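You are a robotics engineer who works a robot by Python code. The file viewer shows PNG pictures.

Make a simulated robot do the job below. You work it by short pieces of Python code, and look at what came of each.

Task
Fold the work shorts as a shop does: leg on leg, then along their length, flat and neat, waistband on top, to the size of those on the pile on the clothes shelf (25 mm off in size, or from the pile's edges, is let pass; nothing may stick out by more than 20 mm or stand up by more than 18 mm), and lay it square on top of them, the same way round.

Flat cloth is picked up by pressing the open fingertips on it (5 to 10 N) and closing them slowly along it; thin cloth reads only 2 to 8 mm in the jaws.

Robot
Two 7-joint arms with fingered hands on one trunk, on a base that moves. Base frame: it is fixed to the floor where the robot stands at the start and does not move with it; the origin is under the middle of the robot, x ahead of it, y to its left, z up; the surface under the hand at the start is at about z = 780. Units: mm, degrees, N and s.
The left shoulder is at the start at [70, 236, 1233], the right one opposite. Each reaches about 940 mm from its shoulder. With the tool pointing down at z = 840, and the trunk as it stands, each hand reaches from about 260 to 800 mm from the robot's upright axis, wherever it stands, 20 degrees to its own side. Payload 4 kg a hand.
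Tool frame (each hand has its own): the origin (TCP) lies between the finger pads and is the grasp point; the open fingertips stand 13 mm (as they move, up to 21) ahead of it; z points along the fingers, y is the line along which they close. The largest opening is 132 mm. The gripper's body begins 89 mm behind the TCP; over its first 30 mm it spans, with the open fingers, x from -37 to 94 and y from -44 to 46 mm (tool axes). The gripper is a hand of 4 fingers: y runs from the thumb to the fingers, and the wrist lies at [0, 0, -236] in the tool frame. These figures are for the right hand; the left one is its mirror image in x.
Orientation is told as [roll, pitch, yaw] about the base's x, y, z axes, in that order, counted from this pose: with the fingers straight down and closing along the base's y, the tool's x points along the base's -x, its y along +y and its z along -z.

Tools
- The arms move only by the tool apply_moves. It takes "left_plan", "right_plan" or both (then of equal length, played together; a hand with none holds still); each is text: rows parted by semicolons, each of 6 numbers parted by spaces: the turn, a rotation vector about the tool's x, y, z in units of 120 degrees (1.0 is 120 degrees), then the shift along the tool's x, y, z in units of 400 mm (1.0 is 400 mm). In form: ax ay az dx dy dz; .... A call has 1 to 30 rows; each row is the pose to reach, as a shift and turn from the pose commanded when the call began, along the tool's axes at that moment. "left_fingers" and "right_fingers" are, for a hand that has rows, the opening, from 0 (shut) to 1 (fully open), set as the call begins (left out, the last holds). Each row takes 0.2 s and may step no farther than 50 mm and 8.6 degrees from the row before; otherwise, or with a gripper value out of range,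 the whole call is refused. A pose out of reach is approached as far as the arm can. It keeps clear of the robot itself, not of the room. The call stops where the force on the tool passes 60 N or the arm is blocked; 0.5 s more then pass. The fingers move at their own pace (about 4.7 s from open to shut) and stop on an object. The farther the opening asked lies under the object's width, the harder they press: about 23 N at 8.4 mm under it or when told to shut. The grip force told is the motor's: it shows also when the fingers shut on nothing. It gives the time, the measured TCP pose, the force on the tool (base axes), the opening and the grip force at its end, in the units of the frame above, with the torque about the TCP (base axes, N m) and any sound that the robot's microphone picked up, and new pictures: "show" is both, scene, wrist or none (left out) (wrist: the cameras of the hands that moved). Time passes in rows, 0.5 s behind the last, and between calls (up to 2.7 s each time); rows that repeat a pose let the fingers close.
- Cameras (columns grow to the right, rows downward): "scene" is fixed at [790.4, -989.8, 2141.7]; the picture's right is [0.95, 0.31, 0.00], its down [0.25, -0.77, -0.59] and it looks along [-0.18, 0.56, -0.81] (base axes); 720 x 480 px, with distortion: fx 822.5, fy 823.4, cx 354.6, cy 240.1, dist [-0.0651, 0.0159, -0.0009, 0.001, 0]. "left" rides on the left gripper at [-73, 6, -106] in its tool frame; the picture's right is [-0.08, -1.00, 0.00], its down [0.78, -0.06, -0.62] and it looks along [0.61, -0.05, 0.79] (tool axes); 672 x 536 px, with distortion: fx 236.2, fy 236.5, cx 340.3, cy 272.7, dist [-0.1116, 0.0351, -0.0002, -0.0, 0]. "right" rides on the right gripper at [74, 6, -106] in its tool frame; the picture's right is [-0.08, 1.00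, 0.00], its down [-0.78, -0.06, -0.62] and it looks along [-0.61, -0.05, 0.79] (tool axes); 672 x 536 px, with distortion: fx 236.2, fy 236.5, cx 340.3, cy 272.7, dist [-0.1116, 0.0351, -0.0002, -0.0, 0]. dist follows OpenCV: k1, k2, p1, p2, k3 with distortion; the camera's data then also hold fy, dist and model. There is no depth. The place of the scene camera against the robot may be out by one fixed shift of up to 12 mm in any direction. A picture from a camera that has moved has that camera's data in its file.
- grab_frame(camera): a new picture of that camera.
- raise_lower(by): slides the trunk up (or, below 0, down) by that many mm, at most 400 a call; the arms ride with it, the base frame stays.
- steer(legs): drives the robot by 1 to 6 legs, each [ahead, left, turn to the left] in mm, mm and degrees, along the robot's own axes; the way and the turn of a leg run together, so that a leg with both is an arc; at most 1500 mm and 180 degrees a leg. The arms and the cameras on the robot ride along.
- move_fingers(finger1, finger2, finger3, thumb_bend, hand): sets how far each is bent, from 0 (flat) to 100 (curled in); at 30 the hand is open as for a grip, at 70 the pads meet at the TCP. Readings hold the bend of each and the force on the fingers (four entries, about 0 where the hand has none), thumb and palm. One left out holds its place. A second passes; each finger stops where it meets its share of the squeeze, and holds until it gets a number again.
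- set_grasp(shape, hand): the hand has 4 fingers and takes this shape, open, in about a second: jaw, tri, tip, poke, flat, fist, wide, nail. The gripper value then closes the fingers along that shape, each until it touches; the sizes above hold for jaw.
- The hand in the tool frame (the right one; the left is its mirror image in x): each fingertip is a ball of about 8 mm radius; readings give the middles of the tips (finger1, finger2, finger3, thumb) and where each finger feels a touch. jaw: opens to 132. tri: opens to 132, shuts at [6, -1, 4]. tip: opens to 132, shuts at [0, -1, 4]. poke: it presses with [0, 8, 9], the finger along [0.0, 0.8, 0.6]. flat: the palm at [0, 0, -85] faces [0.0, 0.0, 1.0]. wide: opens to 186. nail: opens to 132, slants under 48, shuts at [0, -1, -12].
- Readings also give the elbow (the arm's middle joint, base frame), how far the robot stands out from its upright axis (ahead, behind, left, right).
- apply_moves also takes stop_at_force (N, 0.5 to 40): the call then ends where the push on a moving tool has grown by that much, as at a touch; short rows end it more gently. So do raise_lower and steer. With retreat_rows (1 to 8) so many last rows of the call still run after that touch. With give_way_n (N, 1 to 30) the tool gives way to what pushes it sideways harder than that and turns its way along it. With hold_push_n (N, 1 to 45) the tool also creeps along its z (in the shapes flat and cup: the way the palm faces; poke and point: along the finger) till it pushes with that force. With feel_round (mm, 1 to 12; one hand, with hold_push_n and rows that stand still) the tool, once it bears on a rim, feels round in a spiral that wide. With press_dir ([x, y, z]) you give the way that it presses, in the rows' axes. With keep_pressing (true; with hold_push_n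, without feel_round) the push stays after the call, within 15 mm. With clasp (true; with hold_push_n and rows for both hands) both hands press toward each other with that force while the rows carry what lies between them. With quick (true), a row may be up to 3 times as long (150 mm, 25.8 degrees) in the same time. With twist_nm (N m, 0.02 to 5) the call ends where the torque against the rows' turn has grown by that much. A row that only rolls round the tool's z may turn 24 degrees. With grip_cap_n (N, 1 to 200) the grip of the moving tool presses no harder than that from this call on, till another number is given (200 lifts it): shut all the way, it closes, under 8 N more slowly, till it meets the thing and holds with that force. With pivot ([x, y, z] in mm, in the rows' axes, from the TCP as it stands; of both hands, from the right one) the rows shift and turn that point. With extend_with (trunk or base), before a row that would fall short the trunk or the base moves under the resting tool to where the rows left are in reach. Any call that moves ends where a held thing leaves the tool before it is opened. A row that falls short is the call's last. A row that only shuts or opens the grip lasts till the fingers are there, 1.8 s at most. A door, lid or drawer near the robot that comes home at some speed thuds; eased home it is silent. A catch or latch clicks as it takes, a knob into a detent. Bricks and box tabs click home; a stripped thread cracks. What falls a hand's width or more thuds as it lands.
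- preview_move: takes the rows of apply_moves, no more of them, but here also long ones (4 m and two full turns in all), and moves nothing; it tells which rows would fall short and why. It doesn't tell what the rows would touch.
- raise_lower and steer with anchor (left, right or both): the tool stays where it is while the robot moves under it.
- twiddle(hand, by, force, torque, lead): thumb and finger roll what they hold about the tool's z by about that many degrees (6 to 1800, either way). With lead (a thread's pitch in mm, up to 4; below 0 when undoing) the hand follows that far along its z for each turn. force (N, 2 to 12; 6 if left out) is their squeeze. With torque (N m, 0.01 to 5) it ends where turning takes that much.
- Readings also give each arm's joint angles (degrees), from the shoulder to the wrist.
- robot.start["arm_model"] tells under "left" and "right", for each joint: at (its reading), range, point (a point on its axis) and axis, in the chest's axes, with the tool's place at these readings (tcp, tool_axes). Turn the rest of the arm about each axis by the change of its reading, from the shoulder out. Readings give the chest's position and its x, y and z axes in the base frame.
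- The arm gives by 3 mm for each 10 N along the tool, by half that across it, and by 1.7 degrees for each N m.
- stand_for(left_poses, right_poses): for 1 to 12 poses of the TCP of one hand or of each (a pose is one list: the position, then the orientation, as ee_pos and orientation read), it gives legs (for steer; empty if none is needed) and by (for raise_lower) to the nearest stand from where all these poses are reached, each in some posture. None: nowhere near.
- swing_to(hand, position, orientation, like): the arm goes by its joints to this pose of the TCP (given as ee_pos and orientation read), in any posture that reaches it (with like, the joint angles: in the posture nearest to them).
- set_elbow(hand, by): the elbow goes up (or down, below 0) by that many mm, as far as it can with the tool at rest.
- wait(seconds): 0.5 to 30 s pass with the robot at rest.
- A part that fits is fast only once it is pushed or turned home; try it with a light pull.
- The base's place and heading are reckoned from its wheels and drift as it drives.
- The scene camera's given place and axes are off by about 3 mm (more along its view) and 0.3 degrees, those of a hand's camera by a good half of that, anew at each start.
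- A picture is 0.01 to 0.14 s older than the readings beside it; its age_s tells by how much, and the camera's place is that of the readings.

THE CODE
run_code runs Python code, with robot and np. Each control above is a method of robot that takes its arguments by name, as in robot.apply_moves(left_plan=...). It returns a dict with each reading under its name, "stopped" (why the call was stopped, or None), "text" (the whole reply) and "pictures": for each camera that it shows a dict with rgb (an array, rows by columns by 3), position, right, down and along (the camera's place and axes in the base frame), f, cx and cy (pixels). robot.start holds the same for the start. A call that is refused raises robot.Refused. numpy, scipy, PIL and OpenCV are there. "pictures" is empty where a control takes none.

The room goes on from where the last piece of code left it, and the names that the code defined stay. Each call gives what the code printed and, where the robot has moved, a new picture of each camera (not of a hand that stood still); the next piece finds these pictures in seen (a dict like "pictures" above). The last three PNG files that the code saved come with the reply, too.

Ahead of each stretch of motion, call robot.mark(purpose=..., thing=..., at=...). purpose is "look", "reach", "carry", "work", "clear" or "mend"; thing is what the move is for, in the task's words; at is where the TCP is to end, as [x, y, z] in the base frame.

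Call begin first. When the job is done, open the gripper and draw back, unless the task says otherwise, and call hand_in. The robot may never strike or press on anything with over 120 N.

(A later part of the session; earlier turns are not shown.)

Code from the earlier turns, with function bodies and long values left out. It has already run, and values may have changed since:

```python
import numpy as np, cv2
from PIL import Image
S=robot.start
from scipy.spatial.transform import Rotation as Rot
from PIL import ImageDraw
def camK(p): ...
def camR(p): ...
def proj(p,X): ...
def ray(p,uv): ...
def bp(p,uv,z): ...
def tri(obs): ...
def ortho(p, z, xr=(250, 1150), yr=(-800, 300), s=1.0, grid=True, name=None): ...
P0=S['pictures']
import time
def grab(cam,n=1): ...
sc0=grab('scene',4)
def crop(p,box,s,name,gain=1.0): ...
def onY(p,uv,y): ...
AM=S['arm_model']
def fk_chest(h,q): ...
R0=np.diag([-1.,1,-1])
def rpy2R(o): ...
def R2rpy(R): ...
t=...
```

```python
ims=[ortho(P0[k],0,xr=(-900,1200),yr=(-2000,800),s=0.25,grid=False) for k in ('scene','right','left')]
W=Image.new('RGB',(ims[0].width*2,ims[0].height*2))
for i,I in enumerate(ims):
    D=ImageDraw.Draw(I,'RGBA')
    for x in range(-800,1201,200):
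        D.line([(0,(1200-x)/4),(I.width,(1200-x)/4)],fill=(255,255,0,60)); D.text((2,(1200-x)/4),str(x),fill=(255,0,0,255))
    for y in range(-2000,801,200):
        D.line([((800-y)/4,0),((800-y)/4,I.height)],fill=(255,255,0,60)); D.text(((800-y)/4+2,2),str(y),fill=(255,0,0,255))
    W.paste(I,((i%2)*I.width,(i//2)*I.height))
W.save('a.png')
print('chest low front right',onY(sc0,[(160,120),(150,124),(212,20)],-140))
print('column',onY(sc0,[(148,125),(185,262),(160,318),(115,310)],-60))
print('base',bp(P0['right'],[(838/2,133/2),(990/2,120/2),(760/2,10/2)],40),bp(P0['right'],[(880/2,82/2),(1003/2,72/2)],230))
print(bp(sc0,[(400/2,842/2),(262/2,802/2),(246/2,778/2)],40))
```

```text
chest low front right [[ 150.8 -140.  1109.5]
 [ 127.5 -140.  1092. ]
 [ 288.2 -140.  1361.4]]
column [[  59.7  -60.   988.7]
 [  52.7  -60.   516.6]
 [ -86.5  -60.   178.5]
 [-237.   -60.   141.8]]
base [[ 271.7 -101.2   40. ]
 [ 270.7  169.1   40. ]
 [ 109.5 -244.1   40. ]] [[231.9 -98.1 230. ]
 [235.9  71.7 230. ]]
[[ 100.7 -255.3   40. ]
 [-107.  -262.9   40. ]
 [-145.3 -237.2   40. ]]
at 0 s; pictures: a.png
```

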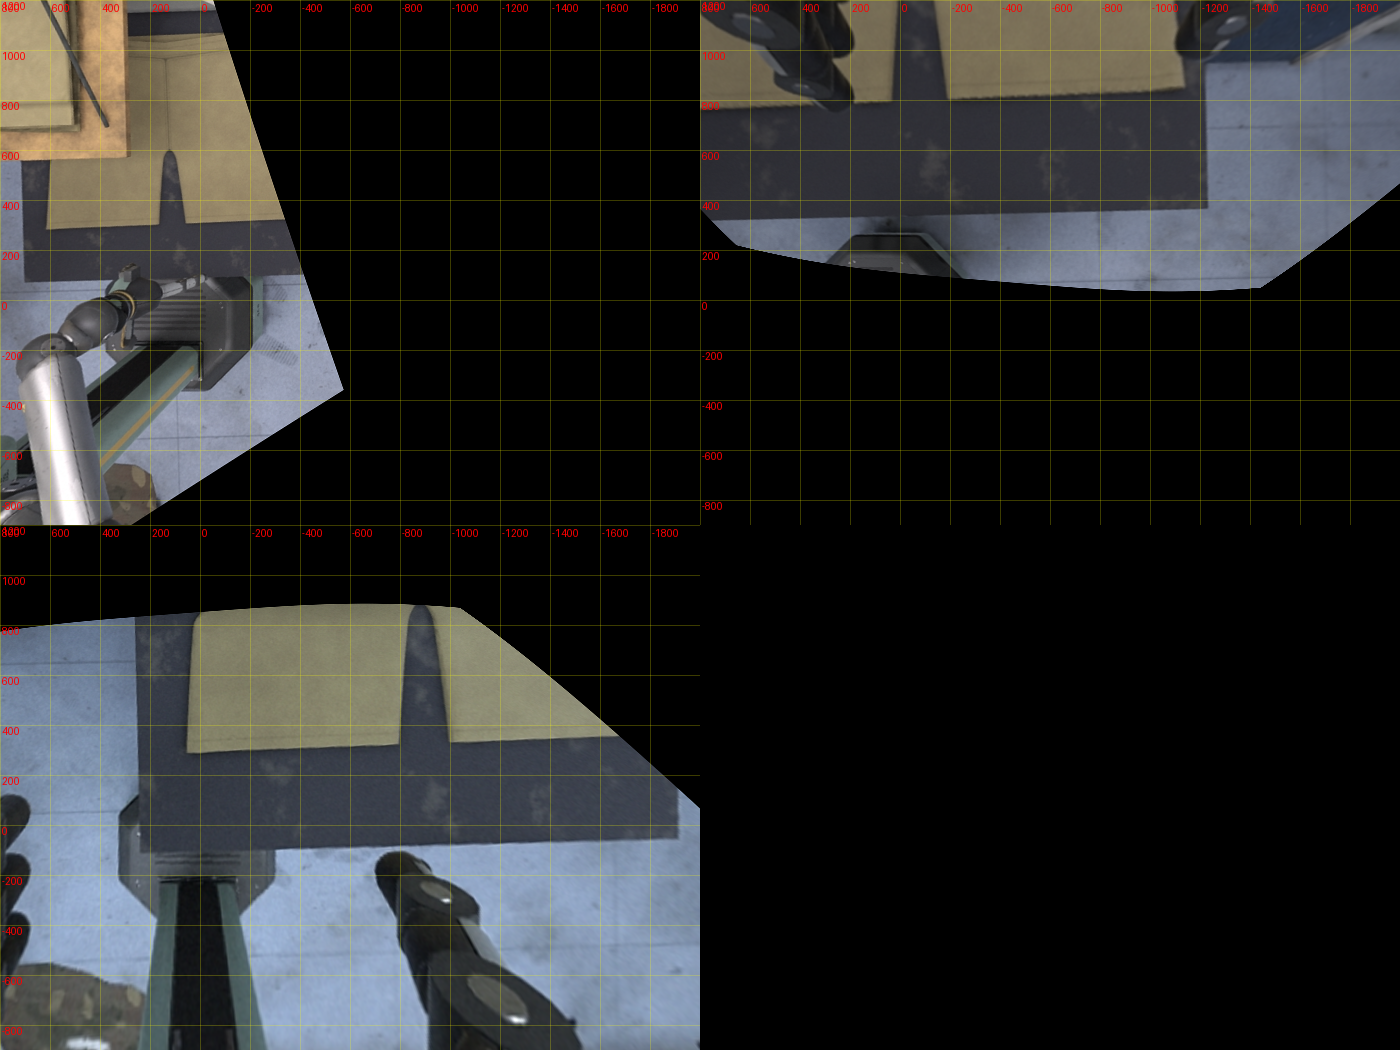

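```python
from scipy.optimize import least_squares
def skew(a): return np.array([[0,-a[2],a[1]],[a[2],0,-a[0]],[-a[1],a[0],0]])
MD={h:dict(P=np.array(AM[h]['point']),A=np.array(AM[h]['axis'])/np.linalg.norm(AM[h]['axis'],axis=1,keepdims=True),at=np.array(AM[h]['at']),rng=np.array(AM[h]['range']),tcp=np.array(AM[h]['tcp']),Rt=Rot.from_matrix(np.array(AM[h]['tool_axes']).T).as_matrix()) for h in AM}
for h in MD: MD[h]['K']=[skew(a) for a in MD[h]['A']]
def fkj(h,q):
    m=MD[h]; R=np.eye(3); t=np.zeros(3); pts=np.zeros((7,3)); ax=np.zeros((7,3))
    for i in range(7):
        p=m['P'][i]; pts[i]=R@p+t; ax[i]=R@m['A'][i]
        th=np.radians(q[i]-m['at'][i]); K=m['K'][i]; Ri=np.eye(3)+np.sin(th)*K+(1-np.cos(th))*K@K
        t=t+R@(p-Ri@p); R=R@Ri
    tcp=R@m['tcp']+t
    J=np.vstack([np.cross(ax,tcp-pts).T,ax.T*300])
    return tcp,R@m['Rt'],pts,J
def Rz(a): return Rot.from_euler('z',a,degrees=True).as_matrix()
def Ry(a): return Rot.from_euler('y',a,degrees=True).as_matrix()
def Rx(a): return Rot.from_euler('x',a,degrees=True).as_matrix()
def chest(st): # st=(x,y,heading,z)
    C=Rz(st[2]); return C,np.array([st[0],st[1],st[3]])+C@np.array([4,-1,0])
def ik(h,st,p,R,q0,ez=None,it=60):
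    C,c=chest(st); pl=C.T@(np.array(p)-c); Rl=C.T@R; q=np.array(q0,float); rng=MD[h]['rng']
    for k in range(it):
        t,Rt,pts,J=fkj(h,q)
        e=np.r_[pl-t,Rot.from_matrix(Rl@Rt.T).as_rotvec()*300]
        if ez is not None:
            ax=J[3:].T/300; Je=np.zeros(7); Je[:3]=np.cross(ax[:3],pts[3]-pts[:3])[:,2]
            J=np.vstack([J,0.1*Je]); e=np.r_[e,0.1*(ez-c[2]-pts[3,2])]
        dq=np.degrees(J.T@np.linalg.solve(J@J.T+25*np.eye(len(e)),e))
        lock=((q<=rng[:,0]+2.01)&(dq<0))|((q>=rng[:,1]-2.01)&(dq>0))
        if lock.any():
            J=J*~lock; dq=np.degrees(J.T@np.linalg.solve(J@J.T+25*np.eye(len(e)),e))
        dq*=min(1,15/max(1e-9,abs(dq).max()))
        q=np.clip(q+dq,rng[:,0]+2,rng[:,1]-2)
        if abs(dq).max()<0.02: break
    t,Rt,pts,J=fkj(h,q)
    err=np.linalg.norm(np.r_[pl-t,Rot.from_matrix(Rl@Rt.T).as_rotvec()*300])
    return q,err,pts@C.T+c
def spheres(h,pts,p,R):
    out=[]
    for a,b,r in ((1,3,55),(3,4,48),(4,5,50),(5,6,50)):
        for s in np.linspace(0,1,7): out.append(np.r_[pts[a]*(1-s)+pts[b]*s,r])
    sx=1 if h=='right' else -1
    for v,r in (((0,0,-150),45),((0,0,-115),46),((76*sx,4,-108),22),((-52*sx,0,-122),26),((0,0,-60),38)):
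        out.append(np.r_[np.array(p)+R@np.array(v),r])
    return np.array(out)
SHELF=dict(lo=np.array([672,-372,1085.]),hi=np.array([1040,140,1130.]))
def dbox(sp,lo,hi):
    d=np.maximum(np.maximum(lo-sp[:,:3],sp[:,:3]-hi),0); return (np.linalg.norm(d,axis=1)-sp[:,3]).min()
def dwall(sp): return (1016-0.0245*sp[:,1]-sp[:,0]-sp[:,3]).min()
def dtable(sp): return dbox(sp,np.array([335,-640,740]),np.array([1030,95,780]))
def darms(a,b): return (np.linalg.norm(a[:,None,:3]-b[None,:,:3],axis=2)-a[:,None,3]-b[None,:,3]).min()
def tool(yaw=0,tilt=0,side=0,flip=False): # tilt: fingers toward +x ; side: fingers toward +y
    return Rz(yaw)@Rx(side)@Ry(-tilt)@Rz(180 if flip else 0)@R0
print(tool(0,30)[:,2],tool(0,0,30)[:,2])
for h in MD: print(h,fkj(h,np.zeros(7))[3][3:].T/300)
rs=np.random.RandomState(0)
def family(h,st,p,R,ezs,q0=None,n=6):
    for ez in ezs:
        best=[]
        for k in range(n):
            qs=np.array(S[h+'_joint angles']) if k==0 else rs.uniform(*MD[h]['rng'].T)
            q,err,pts=ik(h,st,p,R,qs,ez)
            if err<3 and abs(pts[3,2]-ez)<30 and not any(abs(q-b).max()<15 for b in best):
                best.append(q); sp=spheres(h,pts,p,R)
                print('  ez',ez,'q',q.round(),'elbow',pts[3].round(),'shelf %.0f wall %.0f table %.0f'%(dbox(sp,**SHELF),dwall(sp),dtable(sp)))
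for flip in (False,True):
    print('start flip',flip); family('right',(170,-600,25,1130),(945,-465,793),tool(2,40,0,flip),(900,1000,1100,1200))
    print('mid flip',flip); family('right',(170,-450,25,1130),(940,-270,880),tool(2,55,0,flip),(900,1000,1100,1200))
    print('end flip',flip); family('right',(170,-300,25,1130),(935,-70,800),tool(2,45,0,flip),(900,1000,1100,1200))
```

```text
[ 0.5  0.  -0.9] [ 0.   0.5 -0.9]
left [[ 0. -1.  0.]
 [ 1. -0.  0.]
 [-0.  0.  1.]
 [ 0. -1.  0.]
 [ 1.  0.  0.]
 [-0. -1.  0.]
 [-0.  0.  1.]]
right [[ 0. -1.  0.]
 [-1. -0. -0.]
 [ 0. -0. -1.]
 [ 0. -1.  0.]
 [-1. -0. -0.]
 [ 0. -1.  0.]
 [ 0. -0. -1.]]
start flip False
  ez 900 q [ 42.  16. -31.  79. -27. -82. -16.] elbow [ 593. -752.  900.] shelf 98 wall 83 table 21
  ez 1000 q [ 64.  24. -59.  71. -67. -62.  41.] elbow [ 655. -759. 1000.] shelf 98 wall 83 table 21
  ez 1200 q [ 105.   12. -138.   76.  -49.  -15.   90.] elbow [ 660. -685. 1200.] shelf 57 wall 83 table 21
mid flip False
  ez 900 q [  45.    1.  -41.   77.   69.  -71. -100.] elbow [ 565. -512.  900.] shelf 20 wall 94 table 65
  ez 1000 q [ 64.  21. -58.  80. -59. -78.  35.] elbow [ 654. -592. 1000.] shelf -26 wall 94 table 78
  ez 1200 q [ 104.   11. -123.   78.  -63.  -35.   91.] elbow [ 659. -529. 1200.] shelf -50 wall 94 table 78
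end flip False
  ez 900 q [ 45.  -4. -39.  62.  47. -72. -78.] elbow [ 555. -334.  907.] shelf 68 wall 87 table 21
  ez 1000 q [ 65.  11. -62.  61. -52. -69.  31.] elbow [ 641. -385. 1000.] shelf 21 wall 87 table 21
  ez 1100 q [  86.    8. -101.   57.  -62.  -40.   68.] elbow [ 654. -351. 1100.] shelf -48 wall 87 table 21
start flip True
  ez 900 q [ 40. -18.  -2.  70.  68. -55.  48.] elbow [ 504. -585.  900.] shelf 72 wall 72 table 21
  ez 900 q [ 42.  16. -31.  79. -27. -82. 164.] elbow [ 593. -752.  900.] shelf 98 wall 72 table 21
  ez 1000 q [  64.   24.  -59.   71.  -67.  -63. -140.] elbow [ 655. -759. 1000.] shelf 97 wall 72 table 21
  ez 1100 q [  85.   24.  -97.   72.  -64.  -38. -115.] elbow [ 678. -745. 1100.] shelf 74 wall 72 table 21
mid flip True
  ez 1000 q [  64.   21.  -58.   80.  -59.  -78. -145.] elbow [ 654. -592. 1000.] shelf -26 wall 94 table 96
  ez 1100 q [  84.   20.  -88.   76.  -71.  -58. -111.] elbow [ 675. -573. 1100.] shelf -50 wall 94 table 96
  ez 1200 q [ 104.   11. -123.   78.  -63.  -35.  -89.] elbow [ 659. -529. 1200.] shelf -50 wall 94 table 96
end flip True
  ez 900 q [ 45.  -4. -39.  62.  47. -72. 102.] elbow [ 555. -334.  907.] shelf 68 wall 83 table 24
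at 0 s; pictures: none, as the robot has not moved
```

```python
LAST={'r':S}
def upd(r,show=True):
    LAST['r']=r
    if show:
        print('t',r.get('time_s'),'stopped',r.get('stopped'),'base',r.get('robot x, y, heading'),'chest',r.get('chest position'))
        for h in ('left','right'):
            if h+'_ee_pos' in r:
                print(' ',h,r[h+'_ee_pos'],r[h+'_orientation'],'F',r[h+'_ft_force'],'open',r[h+'_opening'],'grip',r[h+'_grip_force'],'elbow',r.get(h+'_elbow'),'q',r.get(h+'_joint angles'))
    return r
def leg_to(x,y,hd):
    bx,by,bh=LAST['r']['robot x, y, heading']; d=hd-bh
    k=np.sinc(np.radians(d/2)/np.pi)
    v=Rz(-(bh+d/2))@np.array([x-bx,y-by,0])/k
    return [float(v[0]),float(v[1]),float(d)]
leg=leg_to(10,-590,22); print(leg)
robot.mark(purpose='reach',thing='work shorts',at=[545,-797,1012])
r=upd(robot.steer(legs=[leg]))
print(r['text'])
```

```text
[-102.08307900100401, -584.4697078835229, 22.3]
t 3.7 stopped None base [11.6, -595.9, 23.5] chest [17.0, -595.3, 1233.0]
  left [450.9, -379.2, 1063.7] [0.1, -0.2, 23.4] F [0.0, -0.1, 0.1] open 131.9 grip 0.1 elbow [225.0, -194.0, 1427.8] q [126.2, 13.0, -110.7, 101.6, -71.2, 31.7, -92.6]
  right [553.2, -790.0, 1012.7] [-0.4, -0.1, 23.3] F [-0.3, 0.2, 0.3] open 131.9 grip 0.1 elbow [368.1, -992.8, 1432.0] q [-18.3, 128.0, 12.8, 123.4, -61.4, 23.8, 50.4]
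time_s: 3.7
left_ee_pos: [450.9, -379.2, 1063.7]
left_orientation: [0.1, -0.2, 23.4]
left_ft_force: [0.0, -0.1, 0.1]
left_moment: [0.04, -0.01, 0.0]
left_opening: 131.9
left_grip_force: 0.1
left_shape: jaw
left_bend: [30.0, 30.0, 30.0, 30.0]
left_finger forces: [0.0, 0.1, 0.1, 0.0, 0.0, 0.0]
left_fingertips: [[-23.0, 73.7, 4.6], [0.5, 73.9, 4.5], [22.4, 73.8, 4.6], [-0.8, -76.0, 4.8]]
left_joint angles: [126.2, 13.0, -110.7, 101.6, -71.2, 31.7, -92.6]
left_elbow: [225.0, -194.0, 1427.8]
right_ee_pos: [553.2, -790.0, 1012.7]
right_orientation: [-0.4, -0.1, 23.3]
right_ft_force: [-0.3, 0.2, 0.3]
right_moment: [-0.04, -0.05, 0.0]
right_opening: 131.9
right_grip_force: 0.1
right_shape: jaw
right_bend: [30.0, 30.0, 30.0, 30.0]
right_finger forces: [0.1, 0.1, 0.0, 0.0, 0.0, 0.0]
right_fingertips: [[22.5, 74.4, 4.3], [0.0, 74.3, 4.0], [-22.8, 74.7, 4.3], [0.2, -74.9, 4.1]]
right_joint angles: [-18.3, 128.0, 12.8, 123.4, -61.4, 23.8, 50.4]
right_elbow: [368.1, -992.8, 1432.0]
trunk travel left (down, up): [-713.0, 227.0]
robot x, y, heading: [11.6, -595.9, 23.5]
stands out: [590.0, 290.0, 350.0, 590.0]
chest position: [17.0, -595.3, 1233.0]
chest axes: [[0.9173, 0.3981, -0.0033], [-0.3981, 0.9173, 0.0], [0.003, 0.0014, 1.0]]
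at 4 s; pictures: scene, right, left
```

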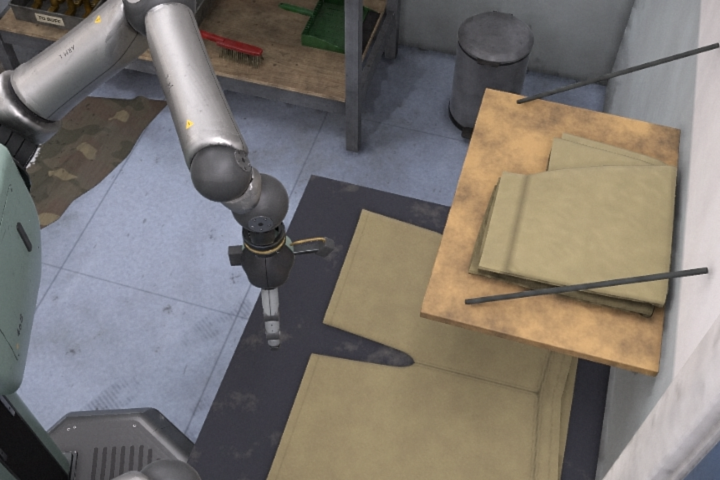

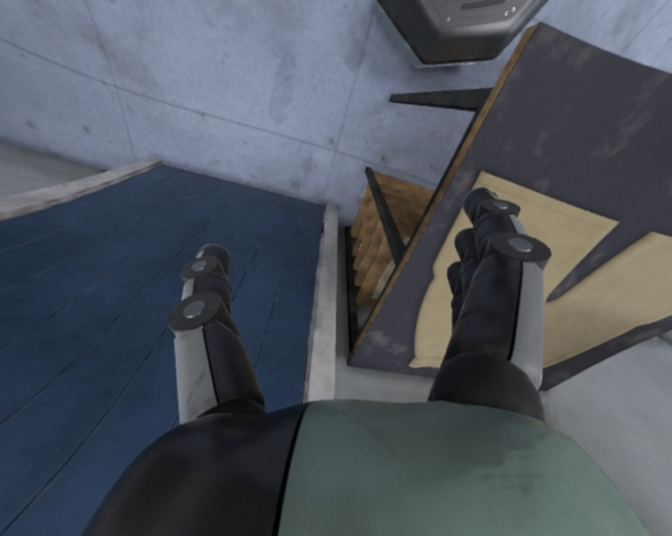

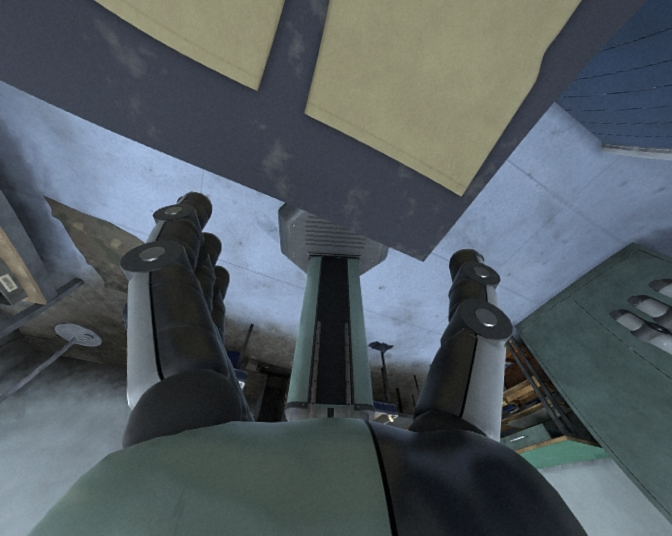

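```python
P1=dict(seen); pr=grab('right',3); pl=grab('left',3)
crop(pr,(300,0,672,420),3,'a.png',1.5)
print('leg foot',bp(pr,[(391,95),(391,101)],0),'leg top',bp(pr,[(491,89),(476,111)],600))
print('crate',bp(pr,[(368,168),(348,228)],0),bp(pr,[(368,168),(430,190)],200))
print('door frame',bp(pr,[(326,205),(337,207),(160,160)],0))
print('cabinet',bp(pl,[(520,328),(636,243)],0))
a=ortho(pr,780,xr=(300,1100),yr=(-750,150),s=0.8); b=ortho(pl,780,xr=(300,1100),yr=(-750,150),s=0.8)
W=Image.new('RGB',(a.width*2,a.height)); W.paste(a,(0,0)); W.paste(b,(a.width,0)); W.save('b.png')
```

```text
leg foot [[ 413.2 -632.9    0. ]
 [ 431.7 -624.2    0. ]] leg top [[ 378.1 -561.8  600. ]
 [ 416.3 -566.3  600. ]]
crate [[ 705.2 -611.     0. ]
 [1022.  -593.1    0. ]] [[ 665.4 -647.   200. ]
 [ 658.9 -383.3  200. ]]
door frame [[  937.7  -739.5     0. ]
 [  930.1  -684.6     0. ]
 [  962.  -1542.      0. ]]
cabinet [[ -106.5 -2354.6     0. ]
 [  770.6 -2277.4     0. ]]
at 4 s; pictures: a.png, b.png
```

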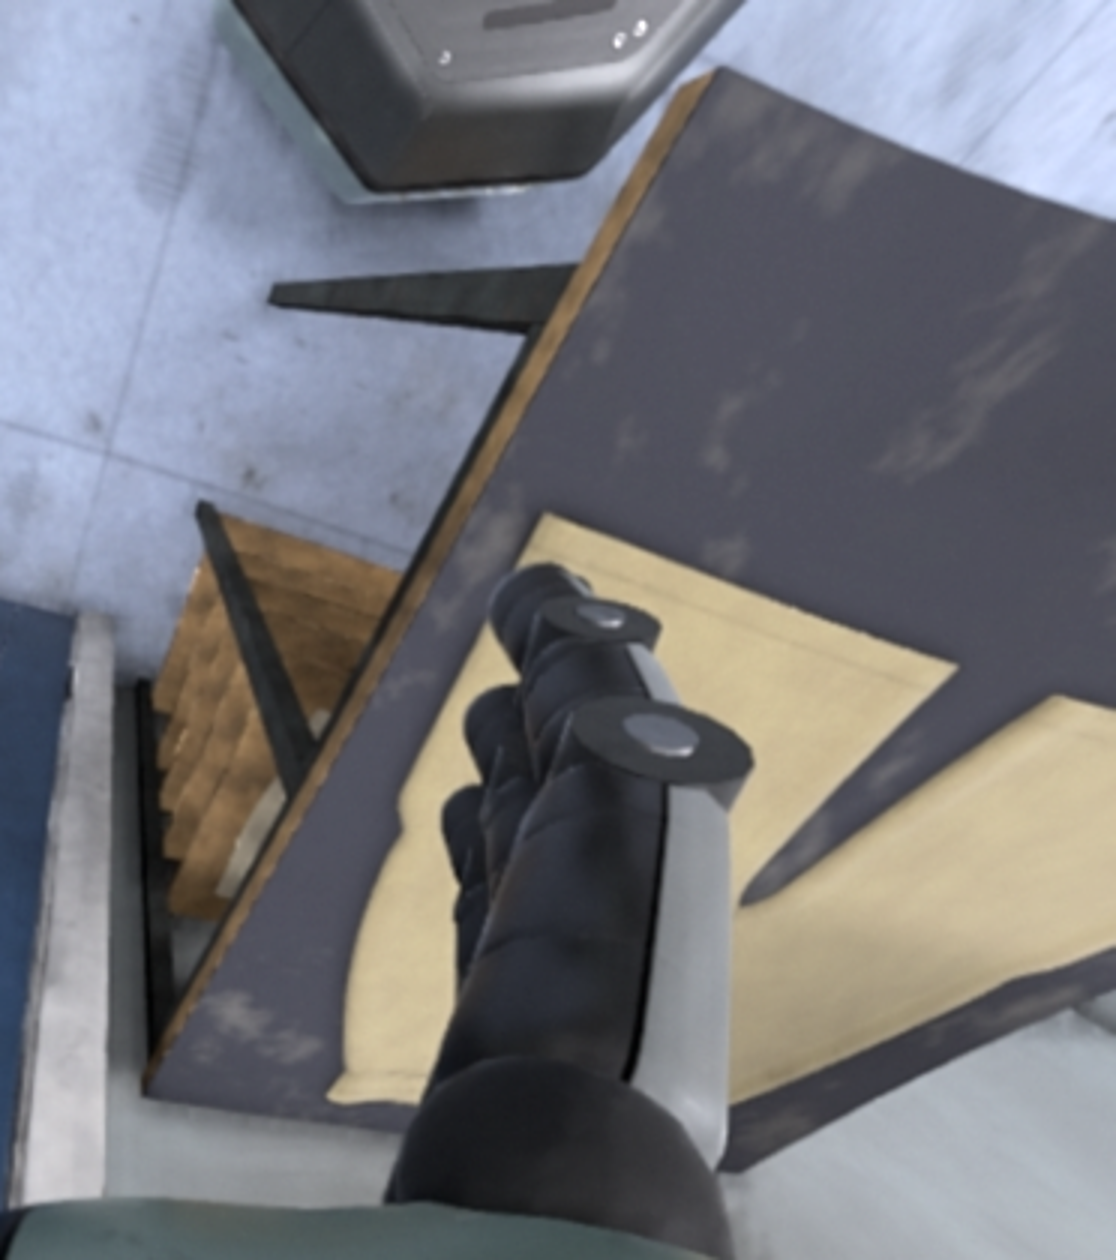

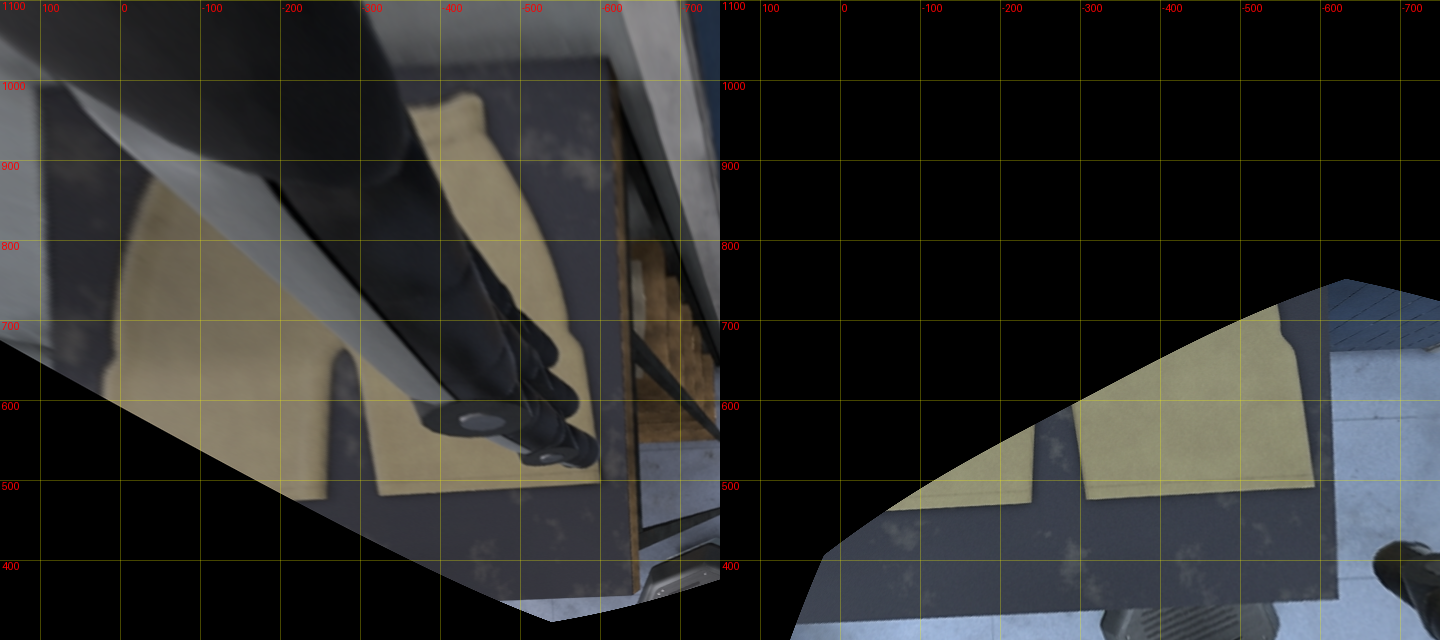

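```python
robot.mark(purpose='reach',thing='work shorts',at=[553,-790,1012])
r=upd(robot.set_grasp(shape='tip',hand='right'))
print(r['right_fingertips'],r['right_bend'])
```

```text
t 4.6 stopped None base [11.6, -596.0, 23.5] chest [17.4, -597.4, 1233.0]
  left [451.3, -381.7, 1064.0] [0.2, -0.3, 23.4] F [0.0, -0.2, 0.0] open 131.9 grip 0.0 elbow [225.8, -195.1, 1428.1] q [126.2, 12.8, -110.7, 101.5, -71.2, 31.7, -92.5]
  right [553.6, -792.4, 1011.8] [-0.3, -0.1, 23.2] F [-0.2, 0.0, 0.0] open 132.1 grip 0.2 elbow [368.1, -993.8, 1432.0] q [-18.2, 127.9, 12.7, 123.4, -61.4, 23.7, 50.3]
[[22.8, 100.0, -10.0], [0.0, 74.3, 4.0], [-23.2, 100.4, -10.1], [0.2, -76.1, 3.9]] [4.0, 30.0, 4.0, 28.0]
at 5 s; pictures: scene
```

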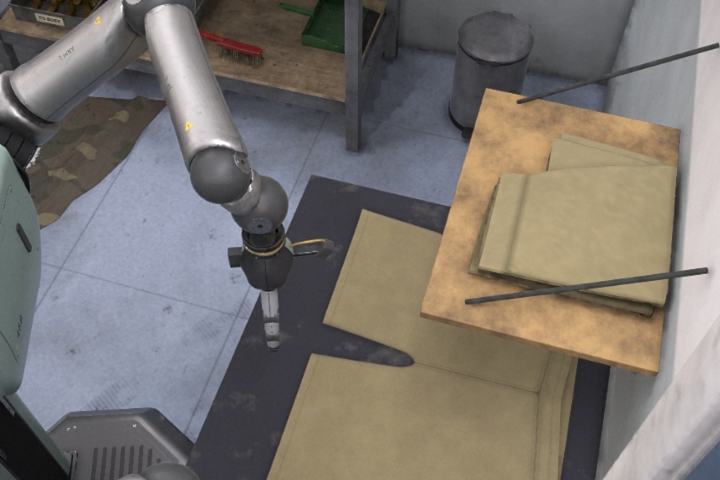

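```python
for zt in (1100,1160,1233):
  print('=== trunk',zt)
  print('R start'); family('right',(100,-650,30,zt),(954,-432,790),tool(20,30),(950,1000,1050,1100),n=3)
  print('R mid'); family('right',(110,-380,30,zt),(945,-260,880),tool(15,58),(900,950,1000),n=3)
  print('R end'); family('right',(110,-380,30,zt),(935,-80,805),tool(15,45),(900,950,1000),n=3)
print('L');
for flip in (False,True):
  print(flip); family('left',(100,-650,30,1160),(520,-570,790),tool(0,0,0,flip),(1000,1100,1200,1300),n=4)
  print(' end'); family('left',(110,-380,30,1160),(490,20,800),tool(0,0,0,flip),(1000,1100,1200,1300),n=4)
```

```text
=== trunk 1100
R start
  ez 1000 q [  68.  -12.   20.   32.   51.  -55. -136.] elbow [ 531. -600. 1000.] shelf 57 wall 62 table 24
  ez 1050 q [ 78.  12. -56.  26. -57. -39.  -0.] elbow [ 598. -688. 1050.] shelf 85 wall 62 table 24
  ez 1100 q [ 92. -15. 113.  34.  49.  11. 161.] elbow [ 544. -593. 1100.] shelf 79 wall 62 table 24
R mid
  ez 900 q [ 42.  34. -28.  92. -29. -67. -19.] elbow [ 570. -595.  900.] shelf 30 wall 89 table 65
  ez 950 q [ 52.  41. -42.  91. -39. -62.   2.] elbow [ 595. -616.  950.] shelf 10 wall 89 table 71
R end
  ez 950 q [ 60.   8. -41.  52. -21. -65. -23.] elbow [ 574. -418.  950.] shelf 59 wall 86 table 26
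  ez 1000 q [ 70.  11. -59.  47. -40. -55.   6.] elbow [ 596. -418. 1000.] shelf 26 wall 86 table 26
=== trunk 1160
R start
  ez 1000 q [  58.   -7.    7.   36.   31.  -60. -111.] elbow [ 527. -628. 1007.] shelf 85 wall 62 table 24
  ez 1050 q [ 67.  11. -37.  29. -41. -51. -22.] elbow [ 585. -694. 1050.] shelf 85 wall 62 table 24
  ez 1100 q [ 78.   7. -69.  15. -50. -25.   1.] elbow [ 582. -659. 1100.] shelf 84 wall 62 table 24
R mid
  ez 900 q [ 31.  24. -21.  90.   1. -63. -54.] elbow [ 519. -566.  900.] shelf 30 wall 89 table 65
  ez 1000 q [ 49.  43. -51.  89. -24. -59.  -3.] elbow [ 588. -626. 1000.] shelf 13 wall 89 table 71
R end
  ez 1000 q [ 59.   8. -47.  46. -16. -57. -22.] elbow [ 567. -414. 1000.] shelf 46 wall 86 table 26
=== trunk 1233
R start
  ez 1050 q [ 57.   0.  -8.  25.   2. -53. -76.] elbow [ 545. -660. 1073.] shelf 86 wall 62 table 24
R mid
  ez 900 q [ 24.   2.  -2.  83.  19. -49. -93.] elbow [ 442. -473.  930.] shelf 30 wall 89 table 71
  ez 950 q [ 26.  19. -20.  83.  10. -53. -63.] elbow [ 491. -553.  950.] shelf 30 wall 89 table 71
R end
L
False
  ez 1200 q [  99.  -13. -110.   88.  -69.    9. -108.] elbow [ 382. -341. 1200.] shelf 192 wall 412 table 32
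  ez 1300 q [ 115.  -21. -127.   93.  -43.   22.  -95.] elbow [ 370. -392. 1280.] shelf 206 wall 412 table 32
 end
  ez 1200 q [  99.   30. -112.   98.  -71.    6. -142.] elbow [ 250.  144. 1200.] shelf 135 wall 427 table 42
  ez 1300 q [ 119.   17. -144.  102.  -42.   18. -130.] elbow [ 278.   86. 1300.] shelf 138 wall 427 table 42
True
  ez 1200 q [  99.  -13. -110.   88.  -69.    9.   72.] elbow [ 382. -341. 1200.] shelf 192 wall 432 table 32
  ez 1300 q [ 115.  -21. -127.   93.  -42.   22.   85.] elbow [ 370. -392. 1280.] shelf 206 wall 432 table 32
 end
  ez 1200 q [  99.   30. -112.   98.  -71.    6.   38.] elbow [ 250.  144. 1200.] shelf 135 wall 448 table 42
  ez 1300 q [ 119.   17. -144.  102.  -42.   18.   50.] elbow [ 278.   86. 1300.] shelf 138 wall 448 table 42
at 5 s; pictures: none, as the robot has not moved
```

```python
st=(85,-620,36,1133)
pA=(800,-560,880); RA=tool(28,42)
family('right',st,pA,RA,(950,1000,1050),n=3)
print('grasp'); family('right',st,(955,-432,790),tool(26,30),(980,1000,1030,1060),n=3)
qA,err,pts=ik('right',st,pA,RA,[52,41,-42,91,-39,-62,2],990); print(qA,err)
q0=np.array(LAST['r']['right_joint angles']); C,c=chest(st)
for s in np.linspace(0,1,11):
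    q=q0*(1-s)+qA*s; t,Rt,pts,J=fkj('right',q); sp=spheres('right',pts@C.T+c,C@t+c,C@Rt)
    print(round(s,1),C@t+c,(C@Rt)[:,2],'elbow',(pts@C.T+c)[3],'shelf %.0f wall %.0f table %.0f'%(dbox(sp,**SHELF),dwall(sp),dtable(sp)))
qG,err,ptsR=ik('right',st,(955,-432,790),tool(26,30),qA,1020); spR=spheres('right',ptsR,(955,-432,790),tool(26,30))
for ez in (1200,1300):
    qL,err,ptsL=ik('left',st,(520,-570,790),tool(3,0,0,True),[110,-10,-120,90,-50,20,80],ez); spL=spheres('left',ptsL,(520,-570,790),tool(3,0,0,True))
    print(qL,err,ptsL[3],'arms',darms(spL,spR))
```

```text
grasp
  ez 980 q [ 57.  21. -15.  47. -48. -62. -32.] elbow [ 584. -695.  980.] shelf 94 wall 60 table 24
  ez 1060 q [ 74.  29. -63.  41. -59. -29.   4.] elbow [ 615. -706. 1060.] shelf 94 wall 60 table 24
[ 39.3  58.5 -24.9 113.9 -82.  -44.3  34.5] 0.3994870988878604
0.0 [ 652.4 -692.9  915.6] [ 0. -0. -1.] elbow [ 516.6 -930.  1332.8] shelf 268 wall 313 table 165
0.1 [ 684.5 -708.5  917. ] [ 0.1  0.1 -1. ] elbow [ 509.3 -966.9 1306.3] shelf 294 wall 292 table 171
0.2 [ 711.1 -721.9  914.1] [ 0.2  0.1 -1. ] elbow [ 503.9 -996.5 1273.7] shelf 317 wall 276 table 174
0.3 [ 732.8 -730.3  906.9] [ 0.3  0.2 -1. ] elbow [  501.3 -1017.8  1236.6] shelf 333 wall 263 table 171
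0.4 [ 750.4 -731.8  896.6] [ 0.3  0.2 -0.9] elbow [  502.  -1030.2  1196.6] shelf 342 wall 254 table 162
0.5 [ 764.9 -724.8  884.9] [ 0.4  0.2 -0.9] elbow [  506.2 -1033.2  1155.8] shelf 341 wall 246 table 148
0.6 [ 776.7 -708.6  873.9] [ 0.4  0.2 -0.9] elbow [  513.8 -1026.8  1116.1] shelf 330 wall 240 table 130
0.7 [ 786.3 -683.1  865.9] [ 0.5  0.2 -0.8] elbow [  524.5 -1011.3  1079.4] shelf 311 wall 236 table 110
0.8 [ 793.6 -648.9  863. ] [ 0.5  0.3 -0.8] elbow [ 537.6 -987.4 1047.5] shelf 282 wall 231 table 97
0.9 [ 798.5 -607.4  867.2] [ 0.5  0.3 -0.8] elbow [ 552.1 -955.8 1021.7] shelf 243 wall 228 table 96
1.0 [ 800.1 -560.   879.8] [ 0.6  0.3 -0.7] elbow [ 566.9 -917.9 1003.4] shelf 197 wall 228 table 106
[  96.8  -21.  -103.1   79.3  -75.     9.6   68.2] 18.04822902631057 [ 345.1 -328.1 1164.3] arms 63.21658521832387
[ 92.1 -21.  -97.9  76.3 -82.    5.4  64.4] 19.03735650767215 [ 346.4 -327.8 1141.7] arms 61.31435270391398
at 5 s; pictures: none, as the robot has not moved
```

```python
OCT=np.array([(272,110),(110,265),(-110,265),(-290,110),(-290,-110),(-110,-265),(110,-265),(272,-110)],np.float32)
def dleg(st,leg=(402,-612)):
    v=Rz(-st[2])@np.array([leg[0]-st[0],leg[1]-st[1],0]); return -cv2.pointPolygonTest(OCT,(float(v[0]),float(v[1])),True)-14
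def margin(h,q): r=MD[h]['rng']; return min((q-r[:,0]).min(),(r[:,1]-q).min())
res=[]
pR=(952,-432,790); pL=(525,-568,790); RL=tool(3,0,0,True)
for y in (-560,-600,-640,-680,-720,-760):
  for hd in (15,22,29,36,43):
    x=200
    while dleg((x,y,hd))<22: x-=5
    for zt in (1080,1150):
        st=(x,y,hd,zt); RR=tool(28,31)
        qR,eR,ptsR=ik('right',st,pR,RR,[57,21,-15,47,-48,-62,-32],1030)
        if eR>2: continue
        b=None
        for ez in (1150,1200,1250,1300):
            qL,eL,ptsL=ik('left',st,pL,RL,[110,-10,-120,90,-50,20,80],ez)
            if eL<2 and (b is None or margin('left',qL)>b[0]): b=(margin('left',qL),qL,ptsL)
        if b is None: continue
        d=darms(spheres('left',b[2],pL,RL),spheres('right',ptsR,pR,RR))
        print(st,'Relbowbend %.0f Lmargin %.0f arms %.0f'%(qR[3],b[0],d),qR.round(),b[1].round())
```

```text
(75, -560, 15, 1080) Relbowbend 13 Lmargin 13 arms -29 [ 76.  -5. -10.  13. -19. -57. -74.] [ 113.  -10. -111.   91.  -64.   22.   90.]
(90, -560, 22, 1080) Relbowbend 31 Lmargin 6 arms 18 [ 78.  14. -54.  31. -60. -34. -11.] [103. -16. -99.  84. -78.  14.  81.]
(90, -560, 22, 1150) Relbowbend 33 Lmargin 5 arms 10 [ 65.  11. -31.  33. -45. -49. -36.] [ 101.  -18. -110.   83.  -68.   13.   84.]
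(70, -600, 22, 1080) Relbowbend 15 Lmargin 10 arms -7 [ 77.   2. -21.  15. -33. -53. -54.] [ 113.  -13. -112.   88.  -64.   24.   83.]
(70, -600, 22, 1150) Relbowbend 18 Lmargin 9 arms -29 [ 68.  -4.  -0.  18.  -0. -55. -93.] [ 100.  -14. -111.   83.  -68.   13.   79.]
(85, -600, 29, 1080) Relbowbend 36 Lmargin 4 arms 38 [ 78.  21. -58.  36. -62. -32.  -3.] [ 103.  -19. -100.   81.  -78.   15.   74.]
(85, -600, 29, 1150) Relbowbend 36 Lmargin 4 arms 34 [ 64.  18. -34.  36. -49. -47. -27.] [  91.  -19. -100.   76.  -80.    3.   69.]
(80, -640, 22, 1080) Relbowbend 13 Lmargin 17 arms 1 [ 76.  -4. -11.  13. -15. -57. -71.] [ 112.   -6. -111.   94.  -65.   21.   82.]
(75, -640, 29, 1080) Relbowbend 21 Lmargin 7 arms 22 [ 77.  11. -36.  21. -49. -46. -29.] [ 113.  -16. -112.   86.  -63.   25.   77.]
(75, -640, 29, 1150) Relbowbend 27 Lmargin 7 arms 14 [ 64.   7. -16.  27. -26. -56. -57.] [ 101.  -16. -111.   81.  -67.   14.   72.]
(85, -640, 36, 1080) Relbowbend 42 Lmargin 2 arms 61 [ 78.  28. -61.  42. -64. -31.   4.] [102. -21. -99.  77. -79.  14.  66.]
(85, -680, 29, 1080) Relbowbend 17 Lmargin 14 arms 31 [ 77.   5. -27.  17. -38. -52. -41.] [ 112.   -9. -111.   91.  -64.   22.   75.]
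(85, -680, 29, 1150) Relbowbend 22 Lmargin 14 arms 5 [ 66.  -2.  -3.  22.   0. -57. -85.] [ 100.   -9. -111.   87.  -68.   11.   71.]
(80, -680, 36, 1080) Relbowbend 28 Lmargin 6 arms 51 [ 78.  19. -48.  28. -57. -40. -11.] [ 103.  -16. -101.   79.  -78.   15.   63.]
(80, -680, 36, 1150) Relbowbend 31 Lmargin 4 arms 46 [ 64.  16. -26.  31. -39. -52. -37.] [ 101.  -19. -112.   79.  -67.   15.   66.]
(105, -720, 29, 1080) Relbowbend 16 Lmargin 18 arms 47 [ 77.  -0. -25.  16. -30. -55. -46.] [ 112.   -2. -111.   98.  -66.   19.   74.]
(95, -720, 36, 1080) Relbowbend 23 Lmargin 11 arms 61 [ 77.  13. -42.  23. -52. -46. -18.] [ 113.  -12. -112.   89.  -64.   23.   69.]
(95, -720, 36, 1150) Relbowbend 29 Lmargin 11 arms 56 [ 65.  10. -22.  29. -30. -56. -44.] [ 100.  -12. -111.   85.  -68.   12.   64.]
(90, -720, 43, 1080) Relbowbend 36 Lmargin 4 arms 79 [ 78.  28. -57.  36. -62. -36.   3.] [ 104.  -19. -101.   76.  -78.   16.   56.]
(90, -720, 43, 1150) Relbowbend 37 Lmargin 4 arms 78 [ 63.  24. -33.  37. -47. -50. -20.] [  91.  -19. -100.   72.  -80.    4.   51.]
(130, -760, 29, 1080) Relbowbend 15 Lmargin 25 arms 64 [ 77.  -5. -23.  15. -23. -57. -50.] [ 122.    2. -122.  108.  -51.   22.   78.]
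(125, -760, 36, 1080) Relbowbend 24 Lmargin 18 arms 85 [ 78.   9. -44.  24. -52. -47. -13.] [ 112.   -3. -111.   98.  -66.   19.   68.]
(125, -760, 36, 1150) Relbowbend 29 Lmargin 16 arms 82 [ 65.   7. -26.  29. -30. -57. -39.] [ 110.   -7. -121.   97.  -54.   16.   71.]
(115, -760, 43, 1080) Relbowbend 35 Lmargin 10 arms 101 [ 78.  23. -56.  35. -61. -39.   5.] [ 113.  -13. -111.   89.  -64.   23.   63.]
(115, -760, 43, 1150) Relbowbend 37 Lmargin 10 arms 99 [ 64.  20. -34.  37. -46. -52. -18.] [ 100.  -13. -111.   84.  -68.   13.   58.]
at 5 s; pictures: none, as the robot has not moved
```

```python
def cur_st():
    r=LAST['r']; b=r['robot x, y, heading']; return (b[0],b[1],b[2],r['chest position'][2])
st=(86,-622,35,1123); print('leg clearance',dleg(st))
pA=(830,-520,880); RA=tool(28,40)
qA,err,pts=ik('right',st,pA,RA,[45,45,-30,95,-60,-50,10],1000); print(qA,err,pts[3])
q0=np.array(LAST['r']['right_joint angles']); C,c=chest(st); m=[]
for s in np.linspace(0,1,11):
    q=q0*(1-s)+qA*s; t,Rt,pts,J=fkj('right',q); sp=spheres('right',pts@C.T+c,C@t+c,C@Rt)
    m.append((dbox(sp,**SHELF),dwall(sp),dtable(sp)))
print(np.min(m,0))
assert err<2 and np.min(m)>60
robot.mark(purpose='reach',thing='work shorts',at=list(pA))
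r=upd(robot.steer(legs=[leg_to(*st[:3])]))
assert not r['stopped']
r=upd(robot.raise_lower(by=-110))
r=upd(robot.swing_to(hand='right',position=list(pA),orientation=[float(v) for v in R2rpy(RA)],like=[float(v) for v in qA]))
```

```text
leg clearance 26.43847210770408
[ 55.1  52.1 -38.8 101.8 -82.  -43.3  33.3] 0.37940038908915213 [ 594.1 -872.9 1013.7]
[157.8 195.   78.7]
t 6.3 stopped None base [83.9, -622.0, 36.0] chest [91.3, -621.8, 1233.0]
  left [468.4, -317.8, 1063.9] [0.2, -0.2, 35.7] F [-0.1, -0.3, -0.3] open 131.9 grip 0.0 elbow [208.1, -184.0, 1429.1] q [126.3, 13.0, -110.7, 101.7, -71.2, 31.7, -92.6]
  right [656.8, -697.3, 1012.1] [-0.3, -0.1, 35.6] F [-0.2, -0.3, -0.4] open 131.9 grip 0.0 elbow [518.0, -934.9, 1431.9] q [-18.1, 127.9, 12.7, 123.5, -61.4, 23.8, 50.4]
t 8.2 stopped None base [83.8, -622.0, 36.0] chest [90.3, -621.9, 1123.2]
  left [467.8, -317.5, 954.5] [0.2, -0.3, 35.8] F [-0.2, 0.0, -0.2] open 131.9 grip 0.1 elbow [208.0, -184.1, 1319.2] q [126.3, 13.0, -110.8, 101.6, -71.1, 31.7, -92.6]
  right [656.2, -696.9, 902.6] [-0.3, -0.2, 35.6] F [0.2, -0.2, -0.2] open 131.9 grip 0.0 elbow [519.0, -934.0, 1322.0] q [-18.3, 127.9, 12.9, 123.3, -61.4, 23.8, 50.3]
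t 12.5 stopped None base [83.8, -622.0, 36.0] chest [91.1, -621.6, 1123.3]
  left [468.1, -317.7, 953.5] [0.2, -0.3, 35.7] F [0.1, 0.1, 0.1] open 131.9 grip 0.0 elbow [208.0, -184.1, 1319.2] q [126.3, 13.0, -110.8, 101.7, -71.1, 31.7, -92.5]
  right [829.9, -519.8, 879.9] [0.1, -39.9, 27.9] F [1.1, -0.4, 0.1] open 131.9 grip 0.0 elbow [599.8, -880.0, 1029.9] q [58.3, 55.4, -43.8, 103.9, -80.7, -41.1, 36.6]
at 12 s; pictures: scene, right, left
```

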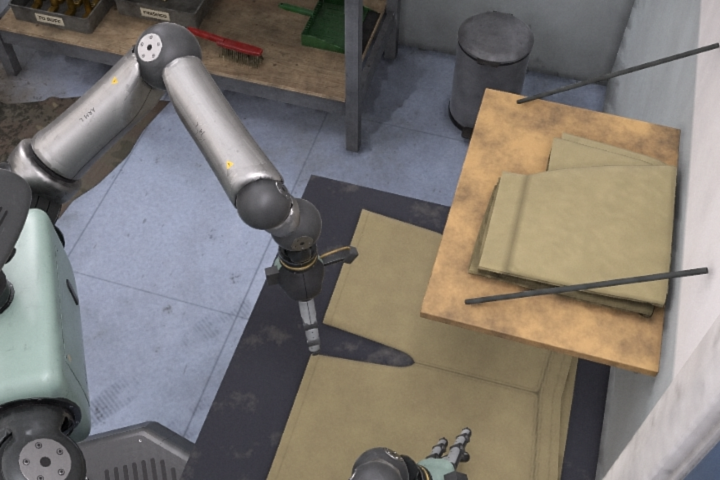

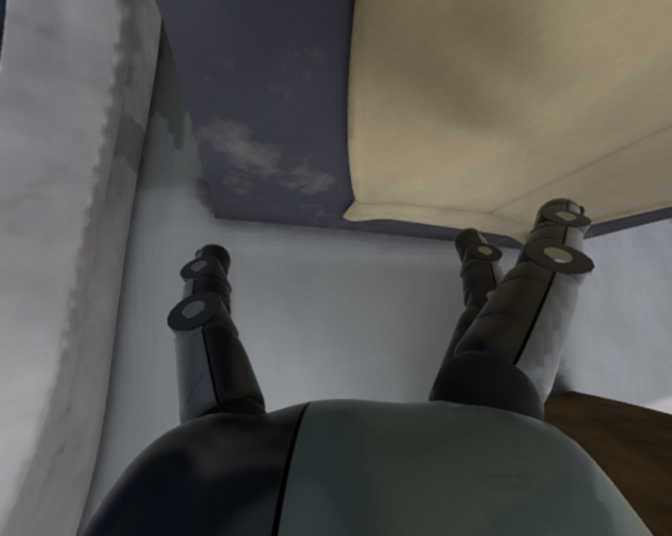

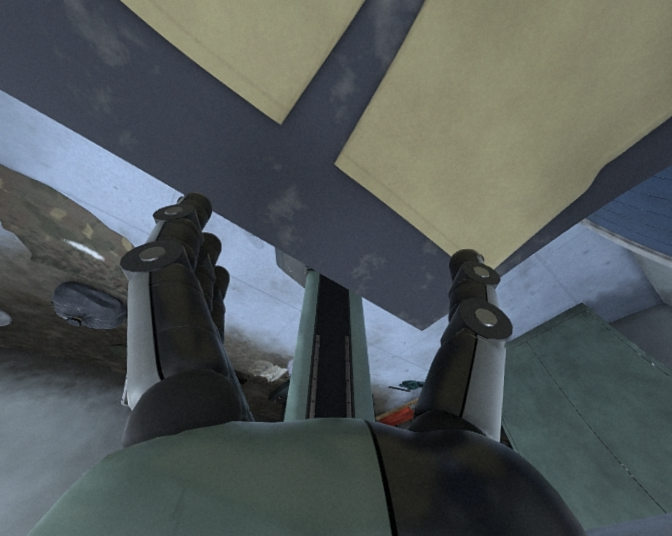

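```python
pr2=grab('right',4); pl2=grab('left',4); sc2=grab('scene',3)
crop(pr2,(200,150,672,460),3,'a.png',1.6)
a=ortho(pr2,778,xr=(650,1080),yr=(-680,150),s=1.2); b=ortho(pl2,778,xr=(300,730),yr=(-680,150),s=1.2)
W=Image.new('RGB',(a.width,a.height*2)); W.paste(a,(0,0)); W.paste(b,(0,a.height)); W.save('b.png')
print(pr2['position'],pl2['position'])
for z in (1080,1100,1120,1140):
    print(z,'right cam',bp(pr2,[(574,391),(671,417)],z).round().tolist(),'scene',bp(sc0,[(410+1083/4,70+238/4),(410+305/4,70+72/4)],z+18).round().tolist())
```

```text
[ 717.6 -572.3  913.1] [ 523.9 -271.3 1060.9]
1080 right cam [[958.0, 49.0, 1080.0], [855.0, 28.0, 1080.0]] scene [[1020.0, 137.0, 1098.0], [672.0, 129.0, 1098.0]]
1100 right cam [[987.0, 123.0, 1100.0], [872.0, 100.0, 1100.0]] scene [[1016.0, 115.0, 1118.0], [674.0, 107.0, 1118.0]]
1120 right cam [[1016.0, 198.0, 1120.0], [888.0, 171.0, 1120.0]] scene [[1011.0, 94.0, 1138.0], [676.0, 86.0, 1138.0]]
1140 right cam [[1045.0, 272.0, 1140.0], [905.0, 243.0, 1140.0]] scene [[1007.0, 72.0, 1158.0], [678.0, 64.0, 1158.0]]
at 12 s; pictures: a.png, b.png
```

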